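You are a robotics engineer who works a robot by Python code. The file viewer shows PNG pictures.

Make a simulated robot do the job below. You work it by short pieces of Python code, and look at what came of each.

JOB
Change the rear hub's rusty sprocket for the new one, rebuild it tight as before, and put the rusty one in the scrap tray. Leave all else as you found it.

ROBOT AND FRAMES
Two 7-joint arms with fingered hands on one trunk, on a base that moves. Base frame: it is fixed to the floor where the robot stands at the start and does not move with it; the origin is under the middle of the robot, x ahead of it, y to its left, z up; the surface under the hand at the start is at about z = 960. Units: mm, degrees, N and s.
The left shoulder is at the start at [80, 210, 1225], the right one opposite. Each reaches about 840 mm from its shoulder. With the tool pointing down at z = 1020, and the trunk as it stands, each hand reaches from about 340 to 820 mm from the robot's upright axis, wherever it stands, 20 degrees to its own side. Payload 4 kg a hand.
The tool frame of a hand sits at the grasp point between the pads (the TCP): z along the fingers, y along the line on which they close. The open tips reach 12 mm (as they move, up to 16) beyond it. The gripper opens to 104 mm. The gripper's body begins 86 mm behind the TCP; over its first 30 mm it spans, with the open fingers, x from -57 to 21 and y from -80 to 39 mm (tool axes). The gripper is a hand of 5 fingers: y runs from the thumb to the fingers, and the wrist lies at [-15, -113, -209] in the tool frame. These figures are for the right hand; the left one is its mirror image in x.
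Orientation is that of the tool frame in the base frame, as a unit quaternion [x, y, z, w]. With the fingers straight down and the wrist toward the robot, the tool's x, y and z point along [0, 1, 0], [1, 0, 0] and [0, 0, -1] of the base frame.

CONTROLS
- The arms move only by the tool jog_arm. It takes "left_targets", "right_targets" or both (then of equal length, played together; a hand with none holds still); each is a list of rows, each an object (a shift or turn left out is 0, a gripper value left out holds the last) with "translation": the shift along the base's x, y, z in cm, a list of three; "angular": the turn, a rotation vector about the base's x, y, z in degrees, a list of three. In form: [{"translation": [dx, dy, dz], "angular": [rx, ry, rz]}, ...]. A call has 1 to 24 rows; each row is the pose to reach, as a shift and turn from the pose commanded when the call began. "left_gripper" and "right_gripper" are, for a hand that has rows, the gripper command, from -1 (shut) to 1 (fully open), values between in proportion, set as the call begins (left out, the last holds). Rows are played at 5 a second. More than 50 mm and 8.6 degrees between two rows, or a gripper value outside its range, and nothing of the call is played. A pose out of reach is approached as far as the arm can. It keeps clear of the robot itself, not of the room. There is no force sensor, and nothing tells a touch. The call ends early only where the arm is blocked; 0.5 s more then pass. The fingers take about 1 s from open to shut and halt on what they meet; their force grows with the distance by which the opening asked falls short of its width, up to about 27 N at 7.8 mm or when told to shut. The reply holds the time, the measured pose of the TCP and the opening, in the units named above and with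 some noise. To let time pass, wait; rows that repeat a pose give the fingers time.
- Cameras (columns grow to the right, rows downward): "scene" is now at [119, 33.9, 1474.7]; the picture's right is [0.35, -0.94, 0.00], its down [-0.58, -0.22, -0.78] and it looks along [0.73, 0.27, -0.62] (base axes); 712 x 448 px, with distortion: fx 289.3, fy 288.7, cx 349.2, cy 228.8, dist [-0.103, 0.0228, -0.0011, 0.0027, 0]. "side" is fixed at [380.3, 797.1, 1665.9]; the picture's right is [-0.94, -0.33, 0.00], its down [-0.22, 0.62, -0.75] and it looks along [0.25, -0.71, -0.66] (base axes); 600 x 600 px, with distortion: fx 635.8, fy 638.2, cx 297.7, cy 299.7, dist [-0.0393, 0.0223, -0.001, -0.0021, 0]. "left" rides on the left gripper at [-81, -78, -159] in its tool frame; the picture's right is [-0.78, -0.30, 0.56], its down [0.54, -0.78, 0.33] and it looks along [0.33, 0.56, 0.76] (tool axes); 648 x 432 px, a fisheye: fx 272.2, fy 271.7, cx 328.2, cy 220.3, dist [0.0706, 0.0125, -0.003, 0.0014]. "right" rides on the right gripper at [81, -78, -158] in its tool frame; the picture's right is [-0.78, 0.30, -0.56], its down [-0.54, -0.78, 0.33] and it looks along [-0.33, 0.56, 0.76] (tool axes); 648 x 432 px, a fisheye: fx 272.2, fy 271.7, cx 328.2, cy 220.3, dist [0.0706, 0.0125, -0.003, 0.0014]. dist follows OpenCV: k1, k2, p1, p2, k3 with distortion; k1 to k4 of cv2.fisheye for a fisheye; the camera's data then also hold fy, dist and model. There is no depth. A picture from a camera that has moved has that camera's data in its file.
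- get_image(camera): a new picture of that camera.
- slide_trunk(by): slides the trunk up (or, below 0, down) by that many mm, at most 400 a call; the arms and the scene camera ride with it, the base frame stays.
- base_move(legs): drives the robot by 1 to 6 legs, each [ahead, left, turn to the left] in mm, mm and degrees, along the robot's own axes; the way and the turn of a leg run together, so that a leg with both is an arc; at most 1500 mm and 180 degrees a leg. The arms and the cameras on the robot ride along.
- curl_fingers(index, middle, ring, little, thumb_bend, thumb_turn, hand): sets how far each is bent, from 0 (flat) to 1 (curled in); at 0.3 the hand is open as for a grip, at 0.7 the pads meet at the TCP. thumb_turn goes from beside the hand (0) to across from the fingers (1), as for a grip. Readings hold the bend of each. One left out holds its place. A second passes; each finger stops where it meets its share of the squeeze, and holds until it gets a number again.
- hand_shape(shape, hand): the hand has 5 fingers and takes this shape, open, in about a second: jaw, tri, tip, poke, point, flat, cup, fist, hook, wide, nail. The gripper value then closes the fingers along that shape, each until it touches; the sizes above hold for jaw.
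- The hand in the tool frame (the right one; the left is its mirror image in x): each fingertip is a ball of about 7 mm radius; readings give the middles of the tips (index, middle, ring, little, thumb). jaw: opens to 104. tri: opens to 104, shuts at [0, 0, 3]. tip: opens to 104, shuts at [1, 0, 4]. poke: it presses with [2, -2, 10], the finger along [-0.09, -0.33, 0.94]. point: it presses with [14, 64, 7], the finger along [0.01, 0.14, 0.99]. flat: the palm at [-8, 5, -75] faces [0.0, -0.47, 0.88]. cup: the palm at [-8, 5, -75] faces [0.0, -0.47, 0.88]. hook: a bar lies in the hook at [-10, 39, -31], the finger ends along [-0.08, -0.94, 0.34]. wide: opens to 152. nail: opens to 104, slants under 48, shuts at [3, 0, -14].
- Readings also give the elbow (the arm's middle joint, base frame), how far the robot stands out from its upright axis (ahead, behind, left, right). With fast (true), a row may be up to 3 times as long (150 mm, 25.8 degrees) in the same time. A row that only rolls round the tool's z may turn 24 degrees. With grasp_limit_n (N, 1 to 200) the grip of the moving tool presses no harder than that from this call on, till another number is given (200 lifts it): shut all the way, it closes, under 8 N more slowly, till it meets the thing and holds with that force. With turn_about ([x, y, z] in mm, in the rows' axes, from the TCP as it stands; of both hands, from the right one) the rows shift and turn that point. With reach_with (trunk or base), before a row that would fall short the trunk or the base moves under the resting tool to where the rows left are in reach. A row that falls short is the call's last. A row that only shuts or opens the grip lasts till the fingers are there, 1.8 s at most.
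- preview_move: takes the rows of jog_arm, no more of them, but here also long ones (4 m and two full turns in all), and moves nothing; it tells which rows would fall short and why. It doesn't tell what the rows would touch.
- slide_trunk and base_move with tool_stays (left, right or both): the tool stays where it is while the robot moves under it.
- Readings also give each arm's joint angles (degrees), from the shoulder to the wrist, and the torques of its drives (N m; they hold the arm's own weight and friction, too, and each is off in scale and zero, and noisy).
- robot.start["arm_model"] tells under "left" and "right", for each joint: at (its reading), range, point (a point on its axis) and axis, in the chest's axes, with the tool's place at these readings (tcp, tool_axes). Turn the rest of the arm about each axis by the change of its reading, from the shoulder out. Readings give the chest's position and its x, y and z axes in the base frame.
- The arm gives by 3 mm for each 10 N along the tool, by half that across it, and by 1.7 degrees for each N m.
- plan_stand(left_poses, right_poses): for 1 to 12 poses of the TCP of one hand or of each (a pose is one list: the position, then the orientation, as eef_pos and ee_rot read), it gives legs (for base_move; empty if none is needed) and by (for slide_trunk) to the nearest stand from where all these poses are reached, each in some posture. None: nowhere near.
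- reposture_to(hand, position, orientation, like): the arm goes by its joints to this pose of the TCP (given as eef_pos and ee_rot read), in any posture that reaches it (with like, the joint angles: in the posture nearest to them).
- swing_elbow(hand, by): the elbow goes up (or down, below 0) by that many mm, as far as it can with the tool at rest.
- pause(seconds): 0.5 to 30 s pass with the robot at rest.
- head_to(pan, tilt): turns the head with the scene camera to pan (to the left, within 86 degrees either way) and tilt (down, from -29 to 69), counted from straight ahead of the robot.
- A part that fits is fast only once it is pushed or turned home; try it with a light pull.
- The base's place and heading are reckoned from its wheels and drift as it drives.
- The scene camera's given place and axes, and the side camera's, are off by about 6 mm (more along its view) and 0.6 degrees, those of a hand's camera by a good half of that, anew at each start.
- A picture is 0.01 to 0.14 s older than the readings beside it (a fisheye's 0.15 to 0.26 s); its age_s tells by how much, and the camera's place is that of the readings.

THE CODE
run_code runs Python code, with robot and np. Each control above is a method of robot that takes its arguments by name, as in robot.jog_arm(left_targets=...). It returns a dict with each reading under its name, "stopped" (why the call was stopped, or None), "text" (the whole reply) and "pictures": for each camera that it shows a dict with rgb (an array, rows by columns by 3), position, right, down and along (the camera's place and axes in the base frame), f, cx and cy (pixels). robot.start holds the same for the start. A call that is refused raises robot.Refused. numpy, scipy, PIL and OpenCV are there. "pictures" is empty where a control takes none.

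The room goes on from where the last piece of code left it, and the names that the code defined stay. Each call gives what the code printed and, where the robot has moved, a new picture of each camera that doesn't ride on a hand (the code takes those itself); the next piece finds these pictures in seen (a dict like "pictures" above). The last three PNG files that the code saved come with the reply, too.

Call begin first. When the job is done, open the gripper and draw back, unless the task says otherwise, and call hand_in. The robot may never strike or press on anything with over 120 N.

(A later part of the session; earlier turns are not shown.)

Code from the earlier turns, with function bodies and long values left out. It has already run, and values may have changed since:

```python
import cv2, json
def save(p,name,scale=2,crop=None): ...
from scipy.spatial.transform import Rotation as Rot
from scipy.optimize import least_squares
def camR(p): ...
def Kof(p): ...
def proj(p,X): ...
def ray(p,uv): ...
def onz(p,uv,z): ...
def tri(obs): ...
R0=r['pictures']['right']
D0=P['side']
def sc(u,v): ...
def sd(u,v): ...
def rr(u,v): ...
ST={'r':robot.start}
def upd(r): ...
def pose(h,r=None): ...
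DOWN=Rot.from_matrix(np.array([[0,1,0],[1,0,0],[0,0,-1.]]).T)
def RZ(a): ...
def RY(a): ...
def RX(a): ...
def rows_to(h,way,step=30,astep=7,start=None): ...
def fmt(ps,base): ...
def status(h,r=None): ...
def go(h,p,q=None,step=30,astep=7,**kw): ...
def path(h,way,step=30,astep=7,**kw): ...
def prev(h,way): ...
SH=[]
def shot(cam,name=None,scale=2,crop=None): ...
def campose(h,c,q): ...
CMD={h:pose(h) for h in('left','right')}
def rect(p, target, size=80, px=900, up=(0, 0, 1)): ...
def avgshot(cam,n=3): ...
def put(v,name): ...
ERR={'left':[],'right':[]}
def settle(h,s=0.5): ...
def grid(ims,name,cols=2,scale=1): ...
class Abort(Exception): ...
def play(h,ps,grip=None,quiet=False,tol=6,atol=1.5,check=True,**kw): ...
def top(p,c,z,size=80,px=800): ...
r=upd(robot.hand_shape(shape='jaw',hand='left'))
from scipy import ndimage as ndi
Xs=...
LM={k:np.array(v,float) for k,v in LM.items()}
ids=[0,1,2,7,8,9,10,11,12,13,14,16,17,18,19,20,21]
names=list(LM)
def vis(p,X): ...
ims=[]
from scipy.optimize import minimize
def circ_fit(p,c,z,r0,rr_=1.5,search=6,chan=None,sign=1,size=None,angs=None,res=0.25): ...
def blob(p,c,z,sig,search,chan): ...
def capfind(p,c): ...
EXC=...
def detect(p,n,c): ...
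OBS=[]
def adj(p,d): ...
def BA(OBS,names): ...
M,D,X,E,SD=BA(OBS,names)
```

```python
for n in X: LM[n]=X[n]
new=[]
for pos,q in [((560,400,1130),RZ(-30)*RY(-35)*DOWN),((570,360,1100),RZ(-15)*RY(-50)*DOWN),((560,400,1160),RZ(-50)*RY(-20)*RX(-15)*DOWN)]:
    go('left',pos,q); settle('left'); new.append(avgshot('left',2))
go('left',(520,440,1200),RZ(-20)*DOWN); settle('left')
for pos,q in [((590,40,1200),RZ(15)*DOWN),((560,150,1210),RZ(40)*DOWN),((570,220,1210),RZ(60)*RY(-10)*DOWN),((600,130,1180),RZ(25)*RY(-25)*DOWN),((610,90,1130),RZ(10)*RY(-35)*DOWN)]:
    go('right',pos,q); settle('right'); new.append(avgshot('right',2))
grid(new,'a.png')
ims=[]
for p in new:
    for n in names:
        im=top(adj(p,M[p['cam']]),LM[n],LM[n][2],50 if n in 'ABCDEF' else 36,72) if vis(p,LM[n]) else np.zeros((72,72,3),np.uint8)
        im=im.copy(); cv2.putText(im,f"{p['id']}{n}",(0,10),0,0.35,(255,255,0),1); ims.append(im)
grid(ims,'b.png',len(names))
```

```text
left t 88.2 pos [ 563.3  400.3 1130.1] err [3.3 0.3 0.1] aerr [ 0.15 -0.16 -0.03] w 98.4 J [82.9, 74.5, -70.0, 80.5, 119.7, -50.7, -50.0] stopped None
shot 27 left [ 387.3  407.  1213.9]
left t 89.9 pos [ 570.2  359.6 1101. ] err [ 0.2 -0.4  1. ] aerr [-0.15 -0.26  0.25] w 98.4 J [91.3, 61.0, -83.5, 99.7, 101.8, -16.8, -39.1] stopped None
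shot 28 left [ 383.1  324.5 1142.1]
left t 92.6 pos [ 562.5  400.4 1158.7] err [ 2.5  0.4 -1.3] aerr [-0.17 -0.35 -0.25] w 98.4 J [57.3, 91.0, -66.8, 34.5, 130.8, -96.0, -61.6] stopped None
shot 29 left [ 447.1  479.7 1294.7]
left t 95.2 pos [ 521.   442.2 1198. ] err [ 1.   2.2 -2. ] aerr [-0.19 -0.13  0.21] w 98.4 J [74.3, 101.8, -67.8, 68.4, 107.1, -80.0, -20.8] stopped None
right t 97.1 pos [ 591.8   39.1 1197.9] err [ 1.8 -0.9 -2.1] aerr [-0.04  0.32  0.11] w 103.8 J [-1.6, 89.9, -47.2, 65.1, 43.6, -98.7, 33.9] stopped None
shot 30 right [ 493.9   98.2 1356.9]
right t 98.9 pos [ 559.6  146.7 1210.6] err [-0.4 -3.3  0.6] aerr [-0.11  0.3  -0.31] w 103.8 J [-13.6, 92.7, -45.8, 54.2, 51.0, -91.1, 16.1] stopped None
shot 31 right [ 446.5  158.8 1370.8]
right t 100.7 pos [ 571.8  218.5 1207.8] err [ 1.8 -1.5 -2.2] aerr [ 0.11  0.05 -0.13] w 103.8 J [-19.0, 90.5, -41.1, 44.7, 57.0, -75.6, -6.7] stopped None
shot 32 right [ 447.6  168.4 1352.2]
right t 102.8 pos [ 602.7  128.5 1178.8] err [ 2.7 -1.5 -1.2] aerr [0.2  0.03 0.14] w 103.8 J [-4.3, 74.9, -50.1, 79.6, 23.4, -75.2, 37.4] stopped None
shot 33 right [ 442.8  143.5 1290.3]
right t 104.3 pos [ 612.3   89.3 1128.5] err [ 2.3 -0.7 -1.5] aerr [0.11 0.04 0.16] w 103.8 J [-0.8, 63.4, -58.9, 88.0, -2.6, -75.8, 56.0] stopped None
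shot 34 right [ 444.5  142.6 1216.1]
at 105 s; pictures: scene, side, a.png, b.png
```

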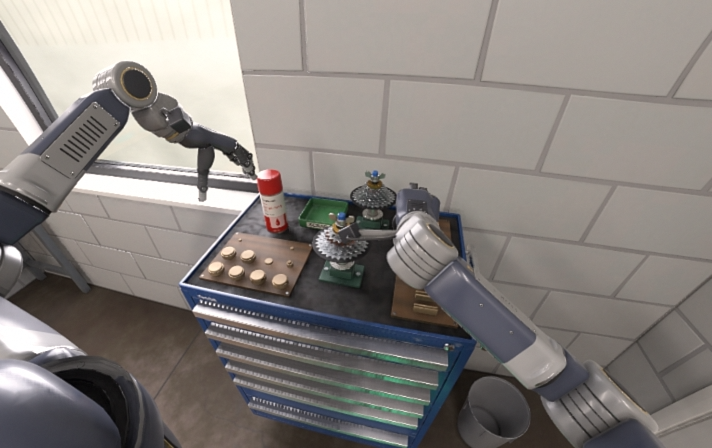

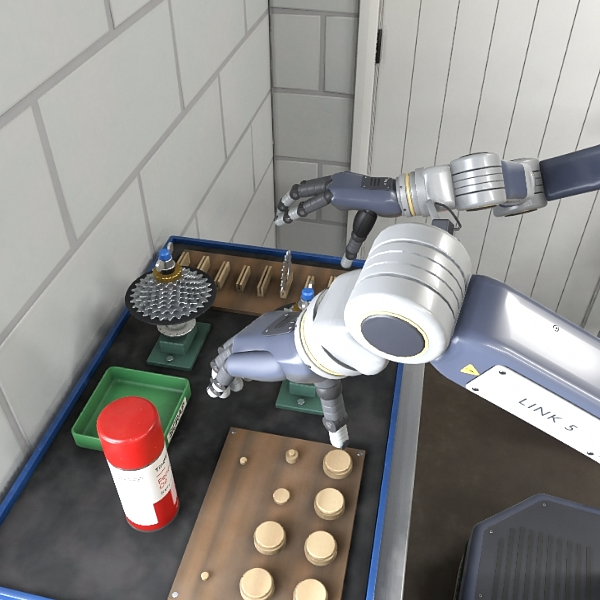

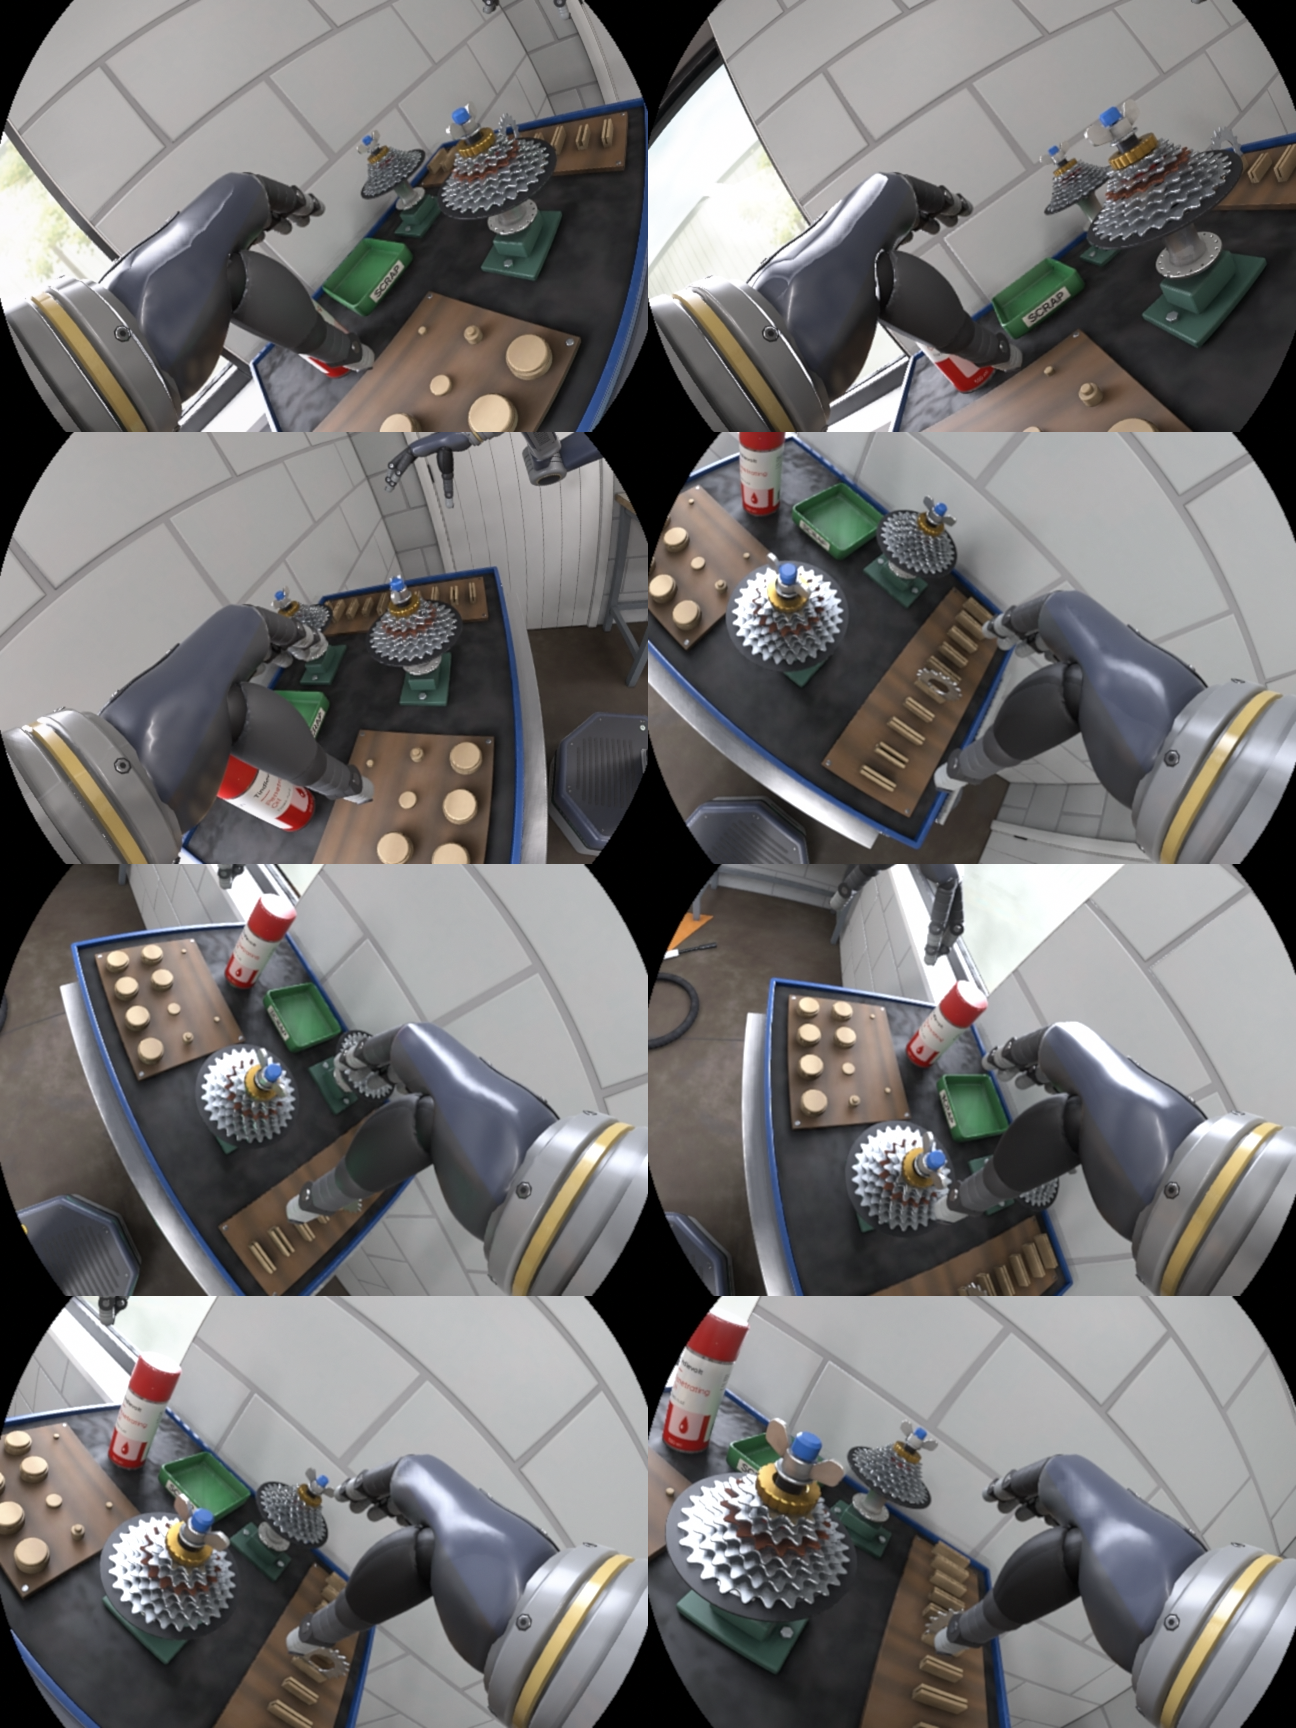

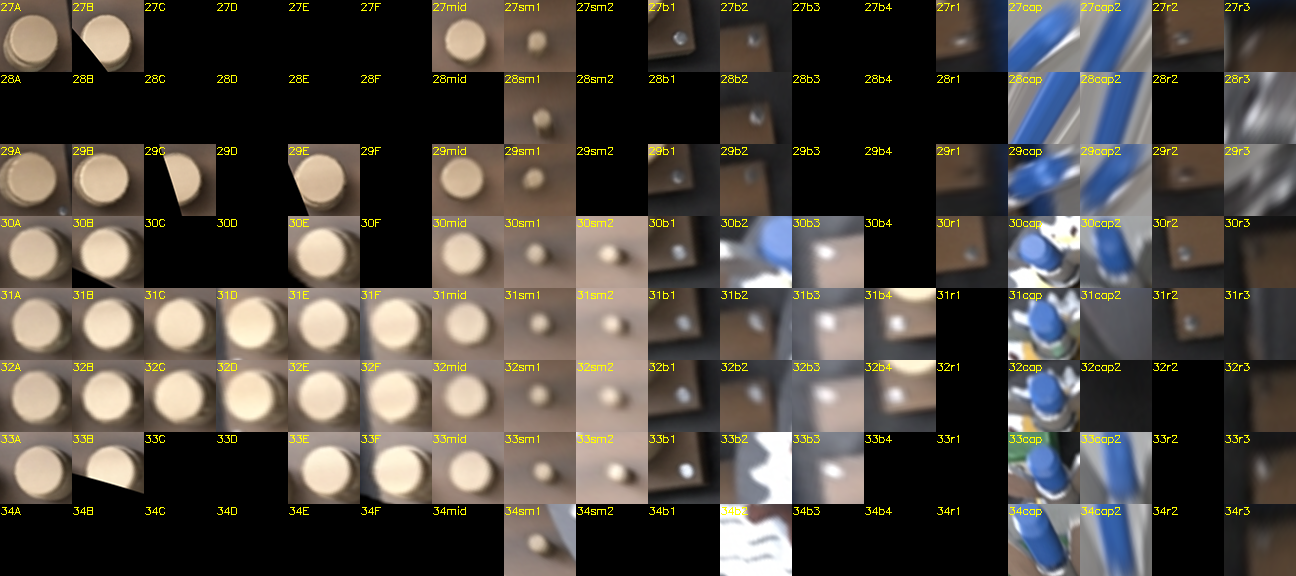

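```python
EXC.update({27:['B','r3'],28:['r3'],29:['C','E','r3','r1','r2'],30:['b2','r3'],31:['cap2','r3'],32:['cap2','r3'],33:['B','b2','r3'],34:['b2','r3']})
OBS=[o for o in OBS if o[0] not in(0,1)]
for p in new:
    q=adj(p,M[p['cam']])
    for n in names:
        if vis(q,LM[n]) and n not in EXC.get(p['id'],[]): OBS.append((p['id'],n,detect(q,n,LM[n])))
M,D,X,E,SD=BA(OBS,names)
print(M,SD[0]); 
for k,n in enumerate(names): print(n,X[n],SD[2][k])
print(np.std([D[i] for i in D],0))
print('rms',np.median([np.linalg.norm(e[2]) for e in E]),[(e[0],e[1],np.round(e[2],1)) for e in E if np.linalg.norm(e[2])>1])
for n in X: LM[n]=X[n]
def cal(p): return adj(p,M[p['cam']]+D.get(p['id'],0))
HUB=LM['cap'][:2].copy()
def elev(p,c,z0,z1,w=100,s=0.1,ticks=True):
    # view on the vertical plane through c that faces the camera
    d=np.r_[np.array(c[:2])-p['position'][:2],0]; d/=np.linalg.norm(d); rt=np.cross(d,[0,0,1])
    W=int(w/s);H=int((z1-z0)/s); U,V=np.meshgrid((np.arange(W)-(W-1)/2)*s,z1-np.arange(H)*s)
    Xp=np.r_[c[:2],0]+U[...,None]*rt+V[...,None]*np.array([0,0,1.])
    uv=proj(p,Xp.reshape(-1,3)).reshape(H,W,2).astype(np.float32)
    im=cv2.remap(p['rgb'],uv[...,0],uv[...,1],cv2.INTER_CUBIC)
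    if ticks:
        for z in range(int(np.ceil(z0/5)*5),int(z1)+1,5):
            y=int(round((z1-z)/s)); cv2.line(im,(0,y),(14,y),(255,255,0),1); cv2.line(im,(W-14,y),(W,y),(255,255,0),1); cv2.putText(im,str(z),(16,y+4),0,0.4,(255,255,0),1)
        for u in range(-int(w/2//10*10),int(w/2)+1,10):
            x=int(round((W-1)/2+u/s)); cv2.line(im,(x,0),(x,12),(255,255,0),1); cv2.line(im,(x,H-12),(x,H),(255,255,0),1); cv2.putText(im,str(u),(x-8,24),0,0.4,(255,255,0),1)
    return im
put(elev(cal(SH[4]),HUB,1075,1155),'a.png'); put(elev(cal(SH[3]),HUB,1075,1155),'b.png')
grid([top(cal(SH[i]),HUB,1140,90,600) for i in (8,9,11,13)],'c.png')
```

```text
{'left': array([ 0.22, -2.21,  4.19,  0.05, -0.  ,  0.12]), 'right': array([-1.35,  4.73,  2.28, -0.25,  0.07,  0.11])} {'left': array([0.65, 0.54, 0.76, 0.07, 0.07, 0.08]), 'right': array([0.81, 0.8 , 0.75, 0.1 , 0.09, 0.09])}
A [493.74 337.64 984.66] [0.47 0.47 1.03]
B [486.35 395.08 984.57] [0.51 0.52 1.07]
C [479.11 452.77 984.25] [0.57 0.64 1.16]
D [471.51 510.52 983.68] [0.65 0.87 1.43]
E [538.55 460.41 984.31] [0.58 0.65 1.14]
F [531.   517.74 984.54] [0.68 0.92 1.36]
mid [545.94 402.75 974.19] [0.51 0.52 1.07]
sm1 [610.84 370.97 974.32] [0.51 0.5  1.04]
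sm2 [590.99 525.49 974.75] [0.74 0.98 1.34]
b1 [471.77 308.22 969.65] [0.48 0.47 1.05]
b2 [641.93 330.75 969.14] [0.55 0.49 1.08]
b3 [613.35 554.48 970.39] [0.97 1.24 1.57]
b4 [443.53 532.36 969.74] [0.71 1.11 1.69]
r1 [519.05 -58.84 969.77] [0.73 1.03 1.24]
cap [ 577.96  214.45 1137.97] [0.4  0.44 0.9 ]
cap2 [ 791.15  201.71 1137.96] [0.7  0.6  0.94]
r2 [503.    65.8  968.88] [0.57 0.67 1.1 ]
r3 [869.39 114.29 972.22] [5.62 0.88 7.53]
[0.65 0.52 0.47 0.04 0.03 0.04]
rms 0.16030106482406006 [(14, 'b1', array([-0.2,  1.1])), (29, 'cap', array([-1.2,  0.1]))]
at 105 s; pictures: a.png, b.png, c.png
```

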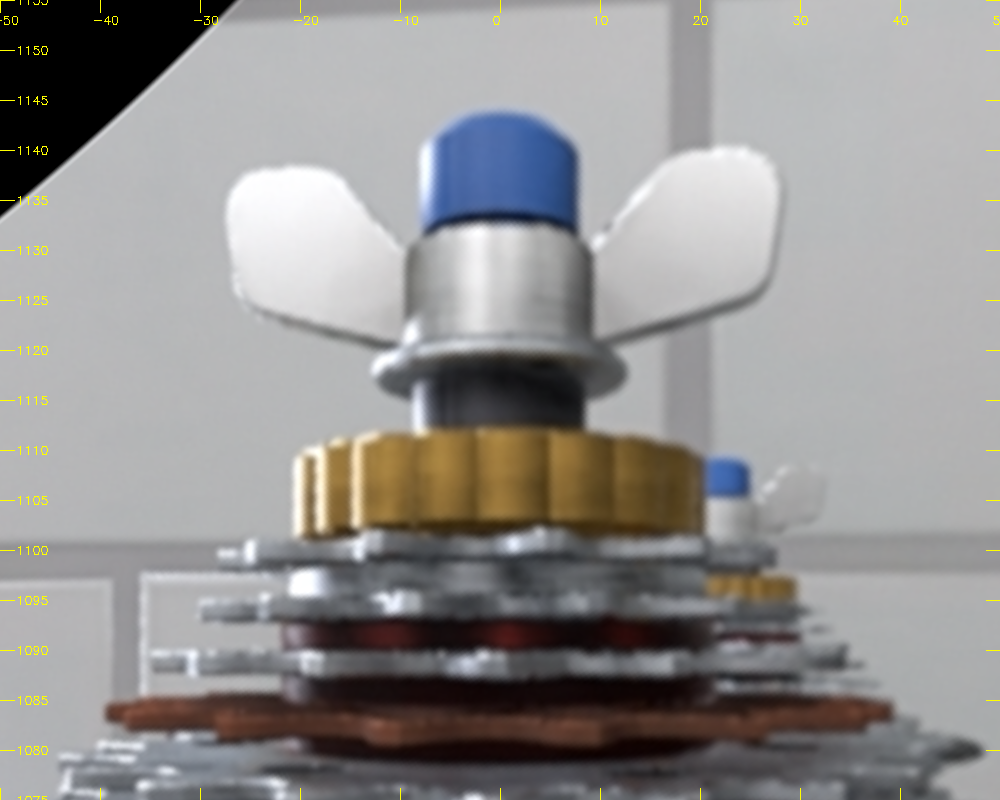

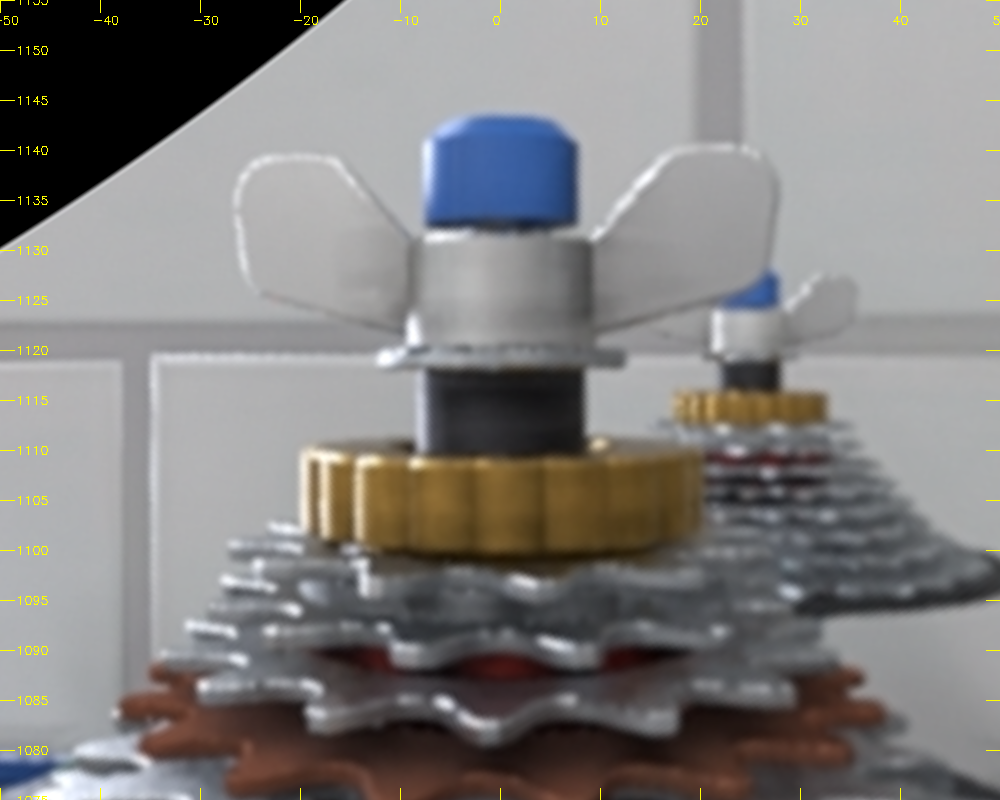

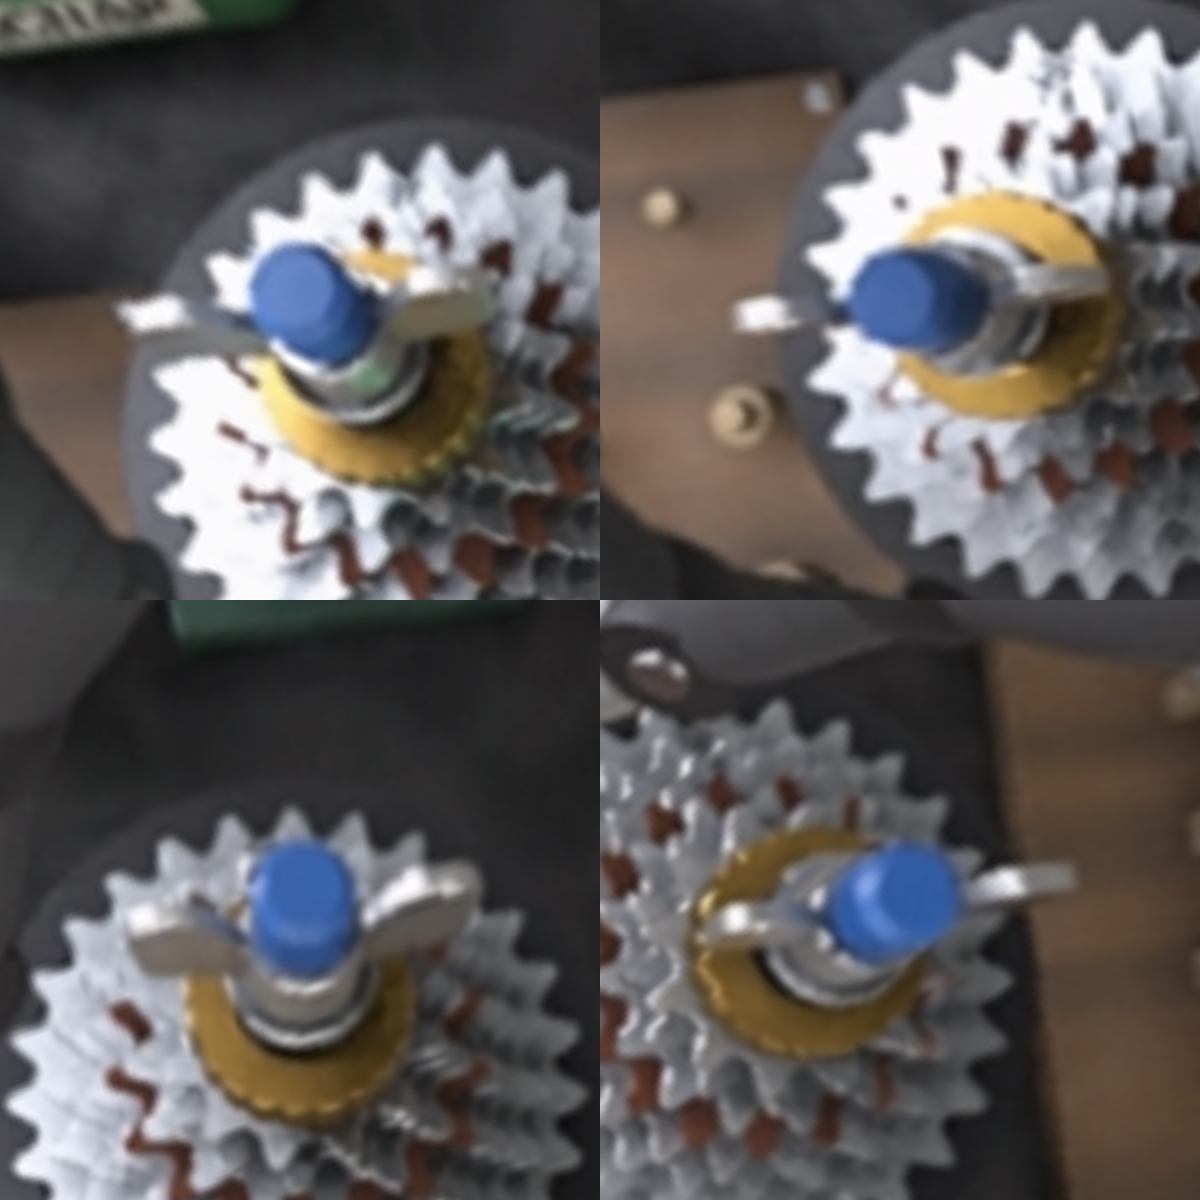

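```python
grid([top(cal(SH[32]),(700,400),960,300,600),top(cal(SH[31]),(700,400),960,300,600),top(cal(SH[32]),(750,330),985,200,600),top(cal(SH[9]),(750,330),985,200,600)],'a.png')
print(tri([(cal(SH[31]),(275,908-864)),(cal(SH[32]),(972-648,993-864)),(cal(SH[33]),(157,1365-1296)),(D0,sd(205,595))]))
for h in('left','right'):
    e=np.array(ERR[h]); print(h,len(e),e.mean(0),e.std(0))
```

```text
(array([ 686.62,  462.63, 1136.45]), array([1.9, 4.8, 3.9, 1.3]))
left 8 [ 1.46  0.64 -0.76 -0.01 -0.17 -0.01] [1.02 0.99 1.17 0.14 0.11 0.13]
right 5 [ 1.74 -1.46 -1.24  0.12  0.14 -0.07] [1.1  0.86 0.97 0.13 0.12 0.17]
at 105 s; pictures: a.png
```

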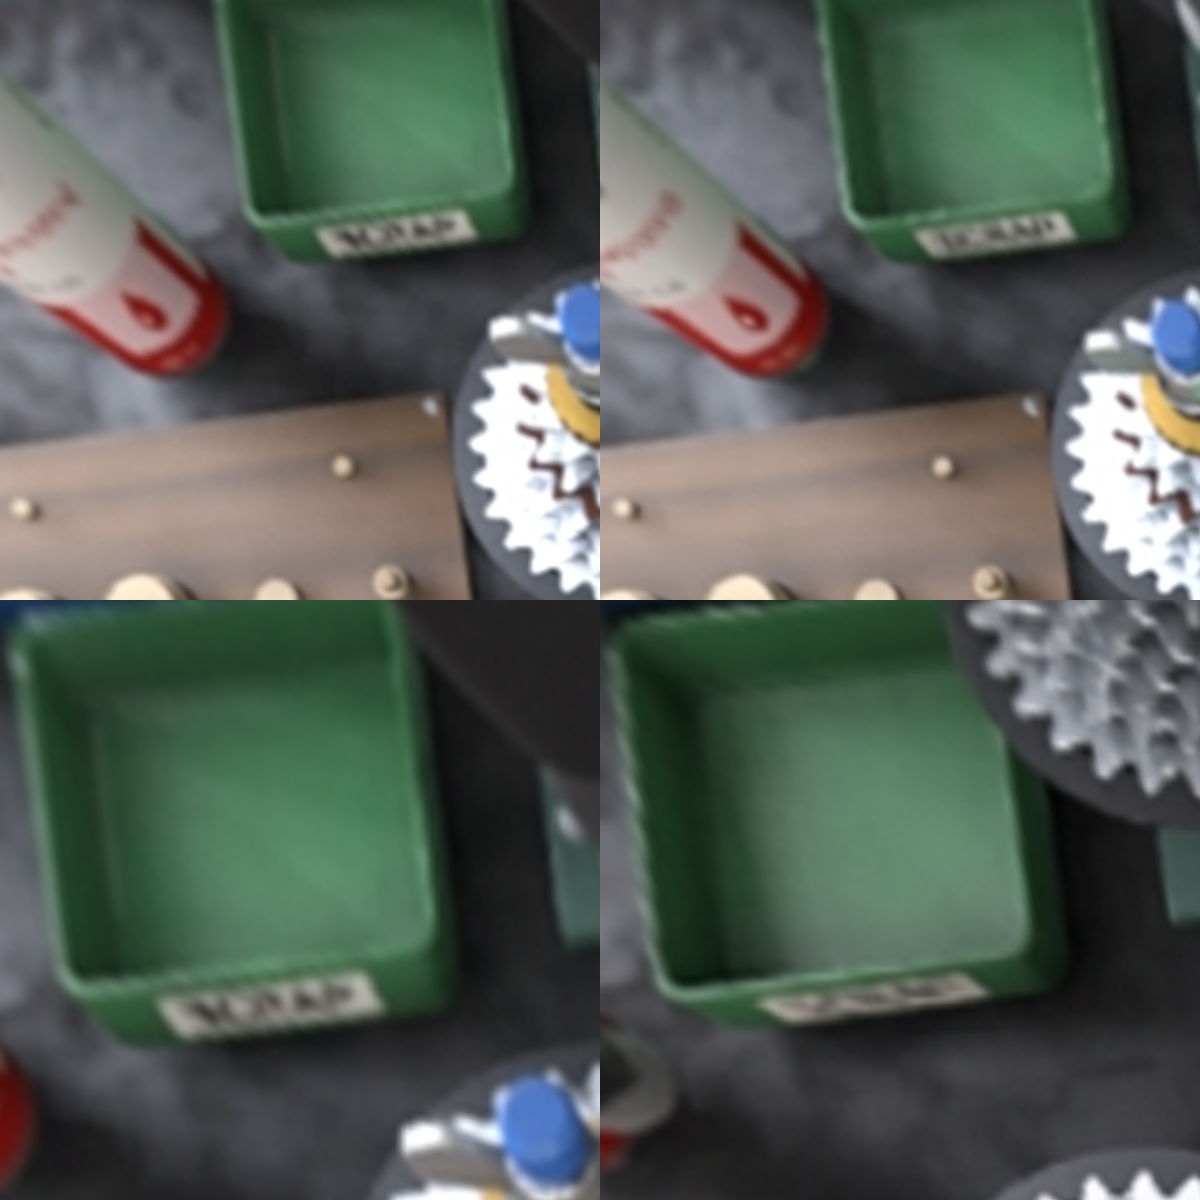

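```python
def recentre(h):
    e=np.array(ERR[h]).mean(0); CMD[h]=(CMD[h][0]+e[:3],Rot.from_rotvec(np.radians(e[3:]))*CMD[h][1]); ERR[h]=[x-e for x in ERR[h]]
recentre('left'); recentre('right')
H2=LM['cap2'][:2]
CYL={'can':(690,466,31,1140),'far0':(*H2,68,1064),'far1':(*H2,48,1085),'far2':(*H2,32,1145),'hub0':(*HUB,68,1064),'hub1':(*HUB,48,1082),'hub2':(*HUB,28,1144),'new':(684,28,41,1046)}
def handpts(h,w):
    sx=1 if h=='right' else -1; P_=[]
    for z,ya,yb in((-18,w/2+12,w/2+14),(-45,max(45,w/2+12),max(40,w/2+16)),(-75,58,36),(-105,70,28)):
        for x in(14,-8,-28,-48): P_.append((sx*x,yb,z,10))
        P_.append((0,-ya,z,11))
        if z<-40:
            for x in(10,-46): P_+= [(sx*x,0,min(z,-55),12),(sx*x,-35,min(z,-75),12)]
    P_+=[(0,w/2+7,3,7),(sx*9,w/2+7,3,7),(-sx*9,w/2+7,3,7),(0,-w/2-7,3,7)]
    for t in np.linspace(0,1,4): P_.append((sx*-15,-50-63*t,-126-83*t,42+10*t))
    P_+=[(sx*81,-78,-158,28),(sx*50,-90,-175,22)]
    return np.array(P_,float)
def clear(h,p,q,w=104,skip=()):
    Hp=handpts(h,w); Xw=np.array(p)+q.apply(Hp[:,:3]); out={}
    for n,(x,y,r_,zt) in CYL.items():
        if n in skip or n[:3] in skip: continue
        a=np.hypot(Xw[:,0]-x,Xw[:,1]-y)-r_; b=Xw[:,2]-zt
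        d=np.where((a>0)&(b>0),np.hypot(a,b),np.maximum(a,b))-Hp[:,3]; out[n]=d.min()
    out['wall']=(-( (Xw[:,0]-880)*0.991+(Xw[:,1]-114)*0.131)+15-Hp[:,3]).min()
    return out
def chk(h,ps,w=104,skip=(),lim=6):
    m={}
    for p,q in ps:
        for k,v in clear(h,p,q,w,skip).items(): m[k]=min(m.get(k,1e9),v)
    bad={k:round(v,1) for k,v in m.items() if v<lim}
    if bad: raise Abort(f'clearance {bad}')
    return m
def safe(h,way,w=104,skip=(),step=30,astep=7,lim=6,**kw):
    chk(h,rows_to(h,way,8,3),w,skip,lim); return path(h,way,step,astep,**kw)
def Y(a): return RZ(a)*DOWN
def W(w): return w/52-1
def observe(z,xy=(468,168),pitch=-60,yaw=0):
    q=RZ(yaw)*RY(pitch)*DOWN; p=campose('right',(xy[0],xy[1],z),q); safe('right',[(p,q)],quiet=True); settle('right'); 
def see(z0=1075,z1=1165,w=110,name='a.png',n=2,s=0.1):
    p=avgshot('right',n); im=elev(cal(p),HUB,z0,z1,w,s)
    if name: put(im,name)
    return im
observe(1135)
upd(robot.hand_shape(shape='tip',hand='left'))
safe('left',[((*HUB,1200),Y(-10))],grip=W(40))
safe('left',[((*HUB,1160),Y(-10))],w=40,skip=['hub2']); r=settle('left',1); print(r['left_fingertips'],r['left_width'])
see(1110,1200); a=avgshot('left',2); put(rect(cal(a),[*HUB,1140],120),'b.png')
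```

```text
left t 109.8 pos [ 576.4  212.6 1202.1] err [-1.56 -1.85  2.1 ] aerr [0.09 0.07 0.18] w 38.8 J [46.1, 99.8, -64.0, 83.1, 79.1, -84.2, 27.6] stopped None
left t 110.7 pos [ 578.5  214.6 1161.2] err [0.54 0.15 1.2 ] aerr [0.01 0.16 0.02] w 38.8 J [47.2, 94.6, -66.9, 86.8, 75.0, -81.0, 28.8] stopped None
[[-0.1, 27.1, 3.0], [9.2, -3.9, -47.1], [24.8, -7.0, -54.3], [35.6, -8.0, -62.2], [-0.5, -27.7, 3.0]] 38.8
shot 35 right [ 468.6  167.6 1134. ]
shot 36 left [ 485.   145.9 1319.5]
at 112 s; pictures: scene, side, a.png, b.png
```

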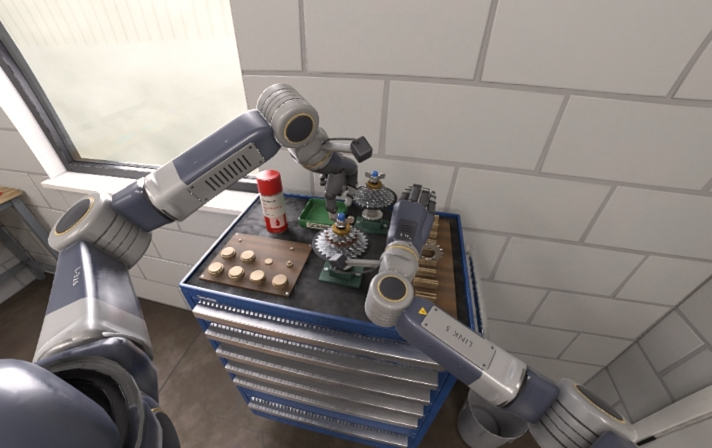

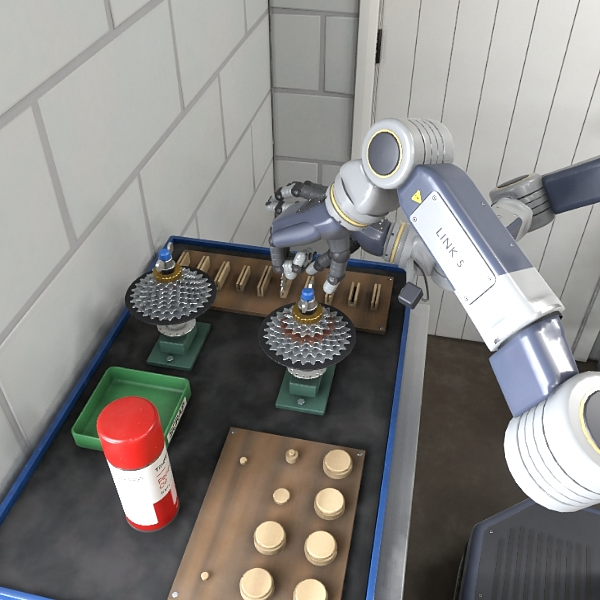

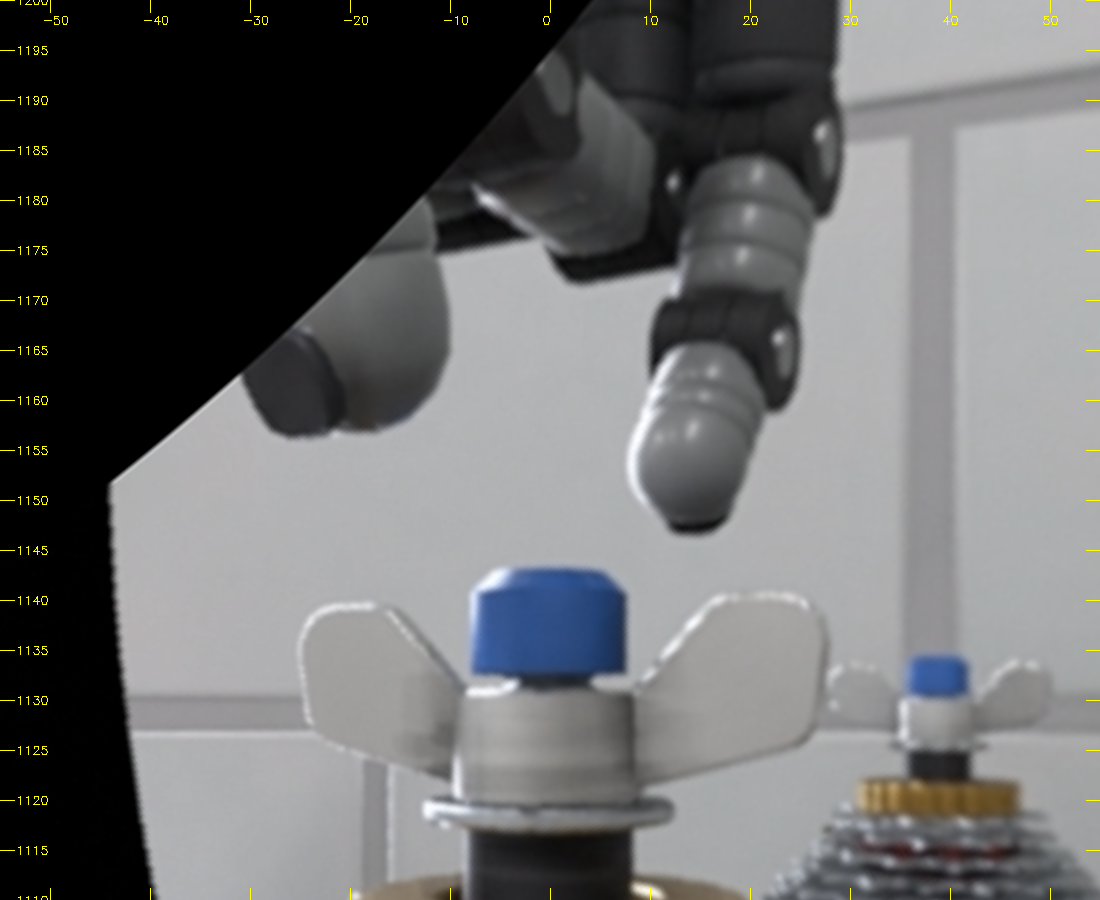

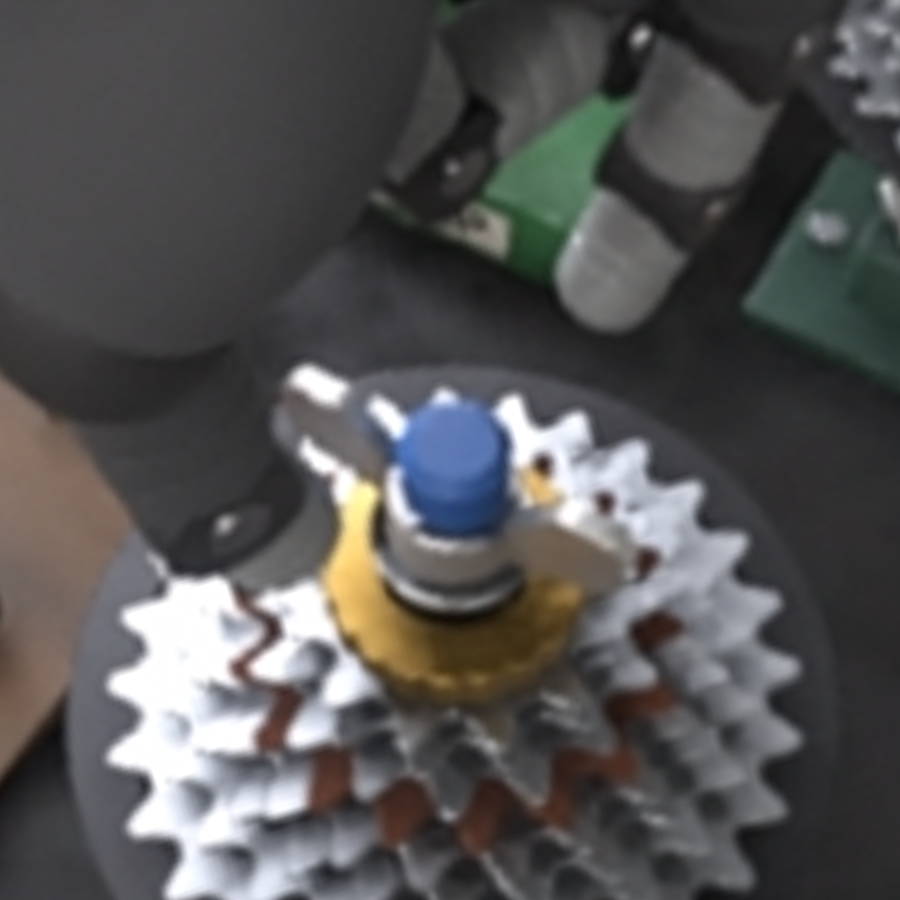

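```python
def tips(h,r=None,usecmd=True):
    r=r or ST['r']; p,q=CMD[h] if usecmd else pose(h,r); return p+q.apply(np.array(r[h+'_fingertips']))
def see(z0=1075,z1=1165,w=110,name='a.png',n=2,s=0.1,tipids=(0,1,4),c=None):
    c=HUB if c is None else c
    p=cal(avgshot('right',n)); im=elev(p,c,z0,z1,w,s)
    d=np.r_[c[:2]-p['position'][:2],0]; Dd=np.linalg.norm(d); d/=Dd; rt=np.cross(d,[0,0,1])
    for k in tipids:
        v=tips('left')[k]-p['position']; f=Dd/(v@d); u=v@rt*f; z=p['position'][2]+v[2]*f
        cv2.circle(im,(int((w/2+u)/s),int((z1-z)/s)),int(7*f/s),(255,0,255),1)
    if name: put(im,name)
    return im
def own(h,c,size=110,name='b.png',n=2,px=900):
    a=cal(avgshot(h,n)); v=rect(a,c,size,px)
    if name: put(v,name)
    return v
def fing(h):
    r=ST['r']; print('w',r[h+'_width'],'tips',r[h+'_fingertips'],'bend',r[h+'_bend'],'tq',r[h+'_joint torques'])
go('left',(*HUB,1142),Y(-10),step=10); settle('left')
see(1105,1185,tipids=(0,4)); own('left',[*HUB,1138],80); fing('left')
```

```text
left t 112.4 pos [ 578.2  212.9 1142.6] err [ 0.24 -1.55  0.6 ] aerr [0.01 0.16 0.02] w 38.8 J [47.6, 92.3, -68.3, 88.1, 73.1, -79.5, 29.2] stopped None
shot 37 right [ 468.6  167.6 1134. ]
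shot 38 left [ 487.2  146.2 1301.6]
w 38.8 tips [[-0.1, 27.1, 3.0], [9.2, -3.9, -47.1], [24.8, -7.0, -54.3], [35.6, -8.0, -62.2], [-0.5, -27.7, 3.0]] bend [0.54, 0.93, 0.95, 0.96, 0.55, 1.0] tq [0.0, 18.9, 7.89, 0.55, -0.42, 0.9, -0.03]
at 113 s; pictures: scene, side, a.png, b.png
```

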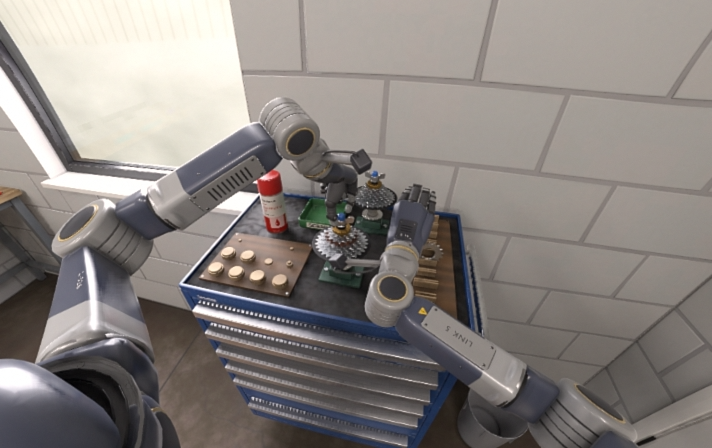

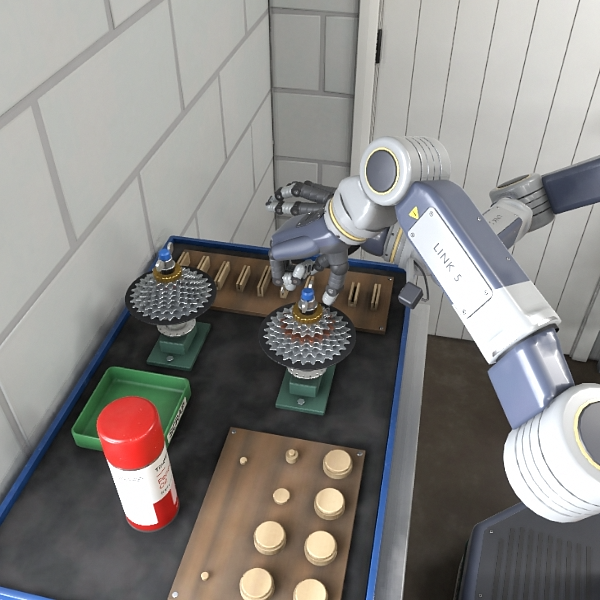

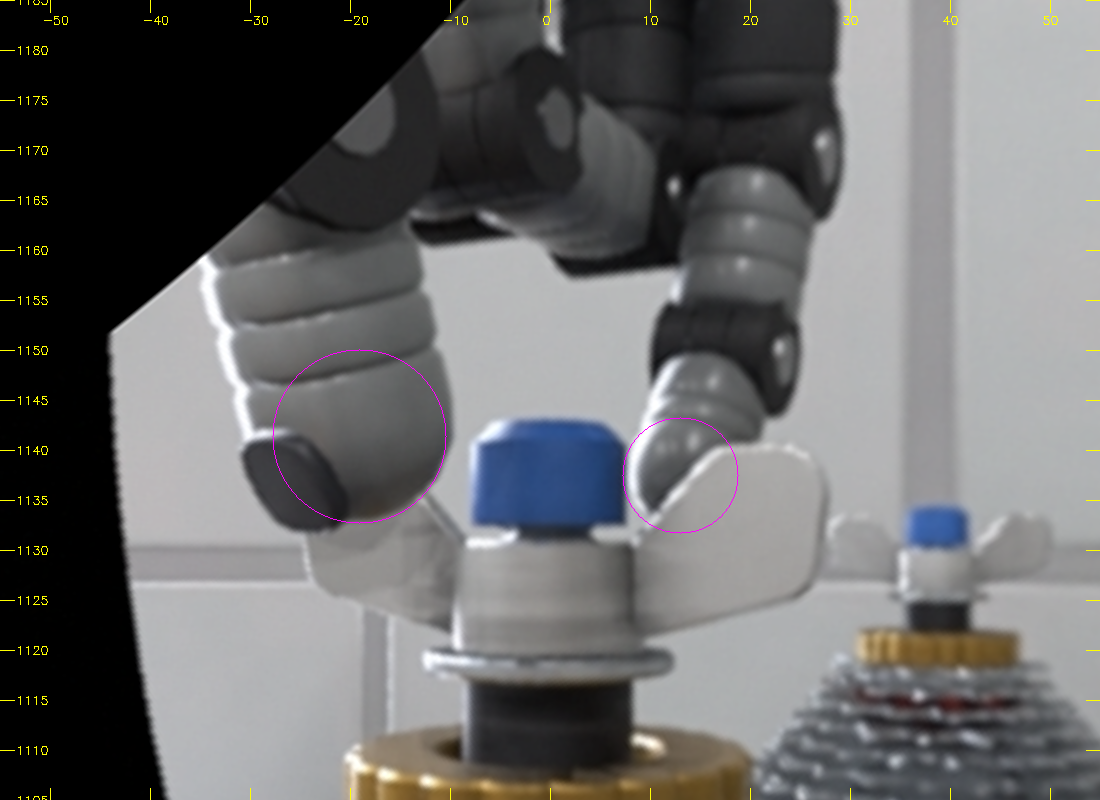

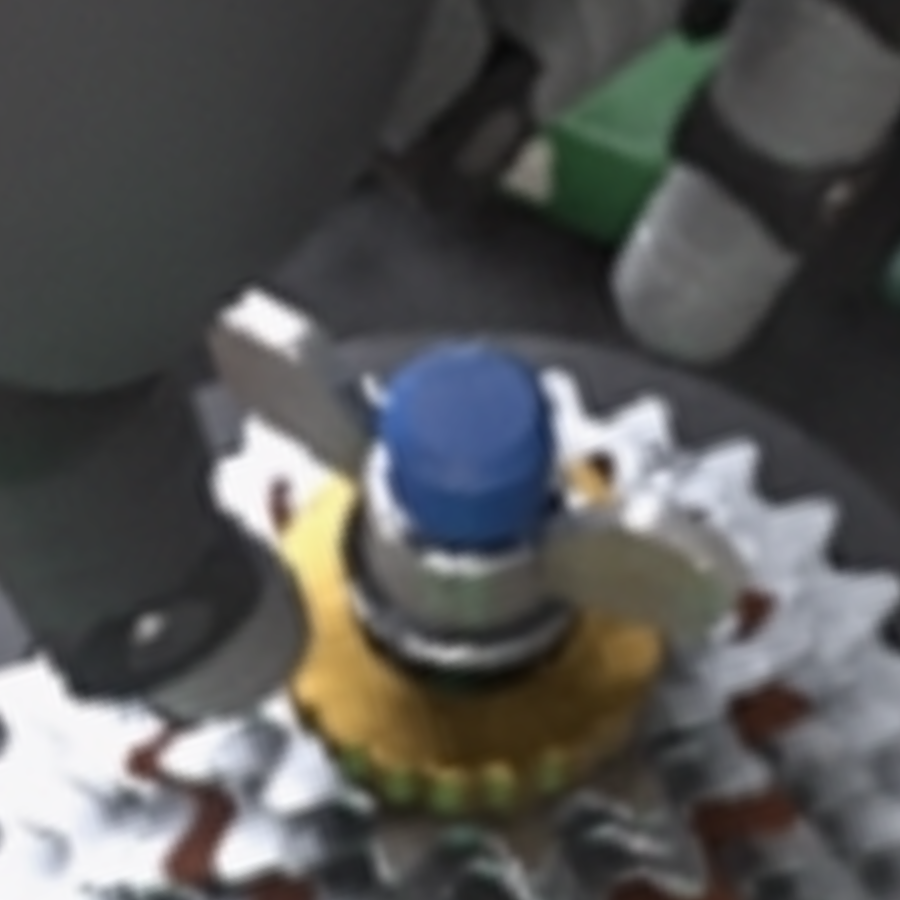

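```python
def grip(h,g,f=None,wait=0.5):
    kw={} if f is None else dict(grasp_limit_n=f)
    play(h,[CMD[h]]*2,grip=g,quiet=True,check=False,**kw); upd(robot.pause(seconds=wait)); fing(h)
def rel(h,d,step=10,**kw): return go(h,CMD[h][0]+np.array(d,float),CMD[h][1],step=step,**kw)
rel('left',[0,0,-1]); grip('left',-1,15)
i1=see(1110,1170,60,None,tipids=(0,4))
rel('left',[0,0,4],2); settle('left'); fing('left')
i2=see(1110,1170,60,None,tipids=(0,4))
grid([i1,i2],'a.png'); own('left',[*HUB,1140],70)
```

```text
left t 113.2 pos [ 578.4  213.7 1142.4] err [ 0.44 -0.75  1.4 ] aerr [0.09 0.07 0.02] w 38.8 J [47.6, 92.2, -68.4, 88.0, 72.9, -79.4, 29.2] stopped None
w 10.3 tips [[-0.8, 11.9, 3.8], [9.2, -3.0, -58.1], [24.8, -5.9, -65.1], [36.4, -6.1, -69.3], [-0.6, -12.5, 3.0]] bend [0.66, 1.0, 1.0, 1.0, 0.66, 1.0] tq [1.09, 19.02, 7.65, 0.25, -1.06, 0.44, -0.13]
shot 39 right [ 468.5  167.5 1134.2]
left t 116.6 pos [ 579.1  212.6 1142.6] err [ 1.14 -1.85 -2.4 ] aerr [0.01 0.16 0.02] w 10.1 J [47.7, 92.3, -68.1, 88.2, 73.1, -79.7, 29.2] stopped None
w 10.1 tips [[-0.8, 11.9, 3.8], [8.8, -2.4, -58.3], [24.7, -3.7, -66.9], [36.9, -4.5, -70.8], [-0.6, -12.5, 3.0]] bend [0.66, 1.0, 1.0, 1.0, 0.66, 1.0] tq [1.25, 21.62, 9.99, 0.31, -1.16, 0.6, -0.16]
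shot 40 right [ 469.   167.6 1134.1]
shot 41 left [ 487.4  144.6 1301.3]
at 117 s; pictures: scene, side, a.png, b.png
```

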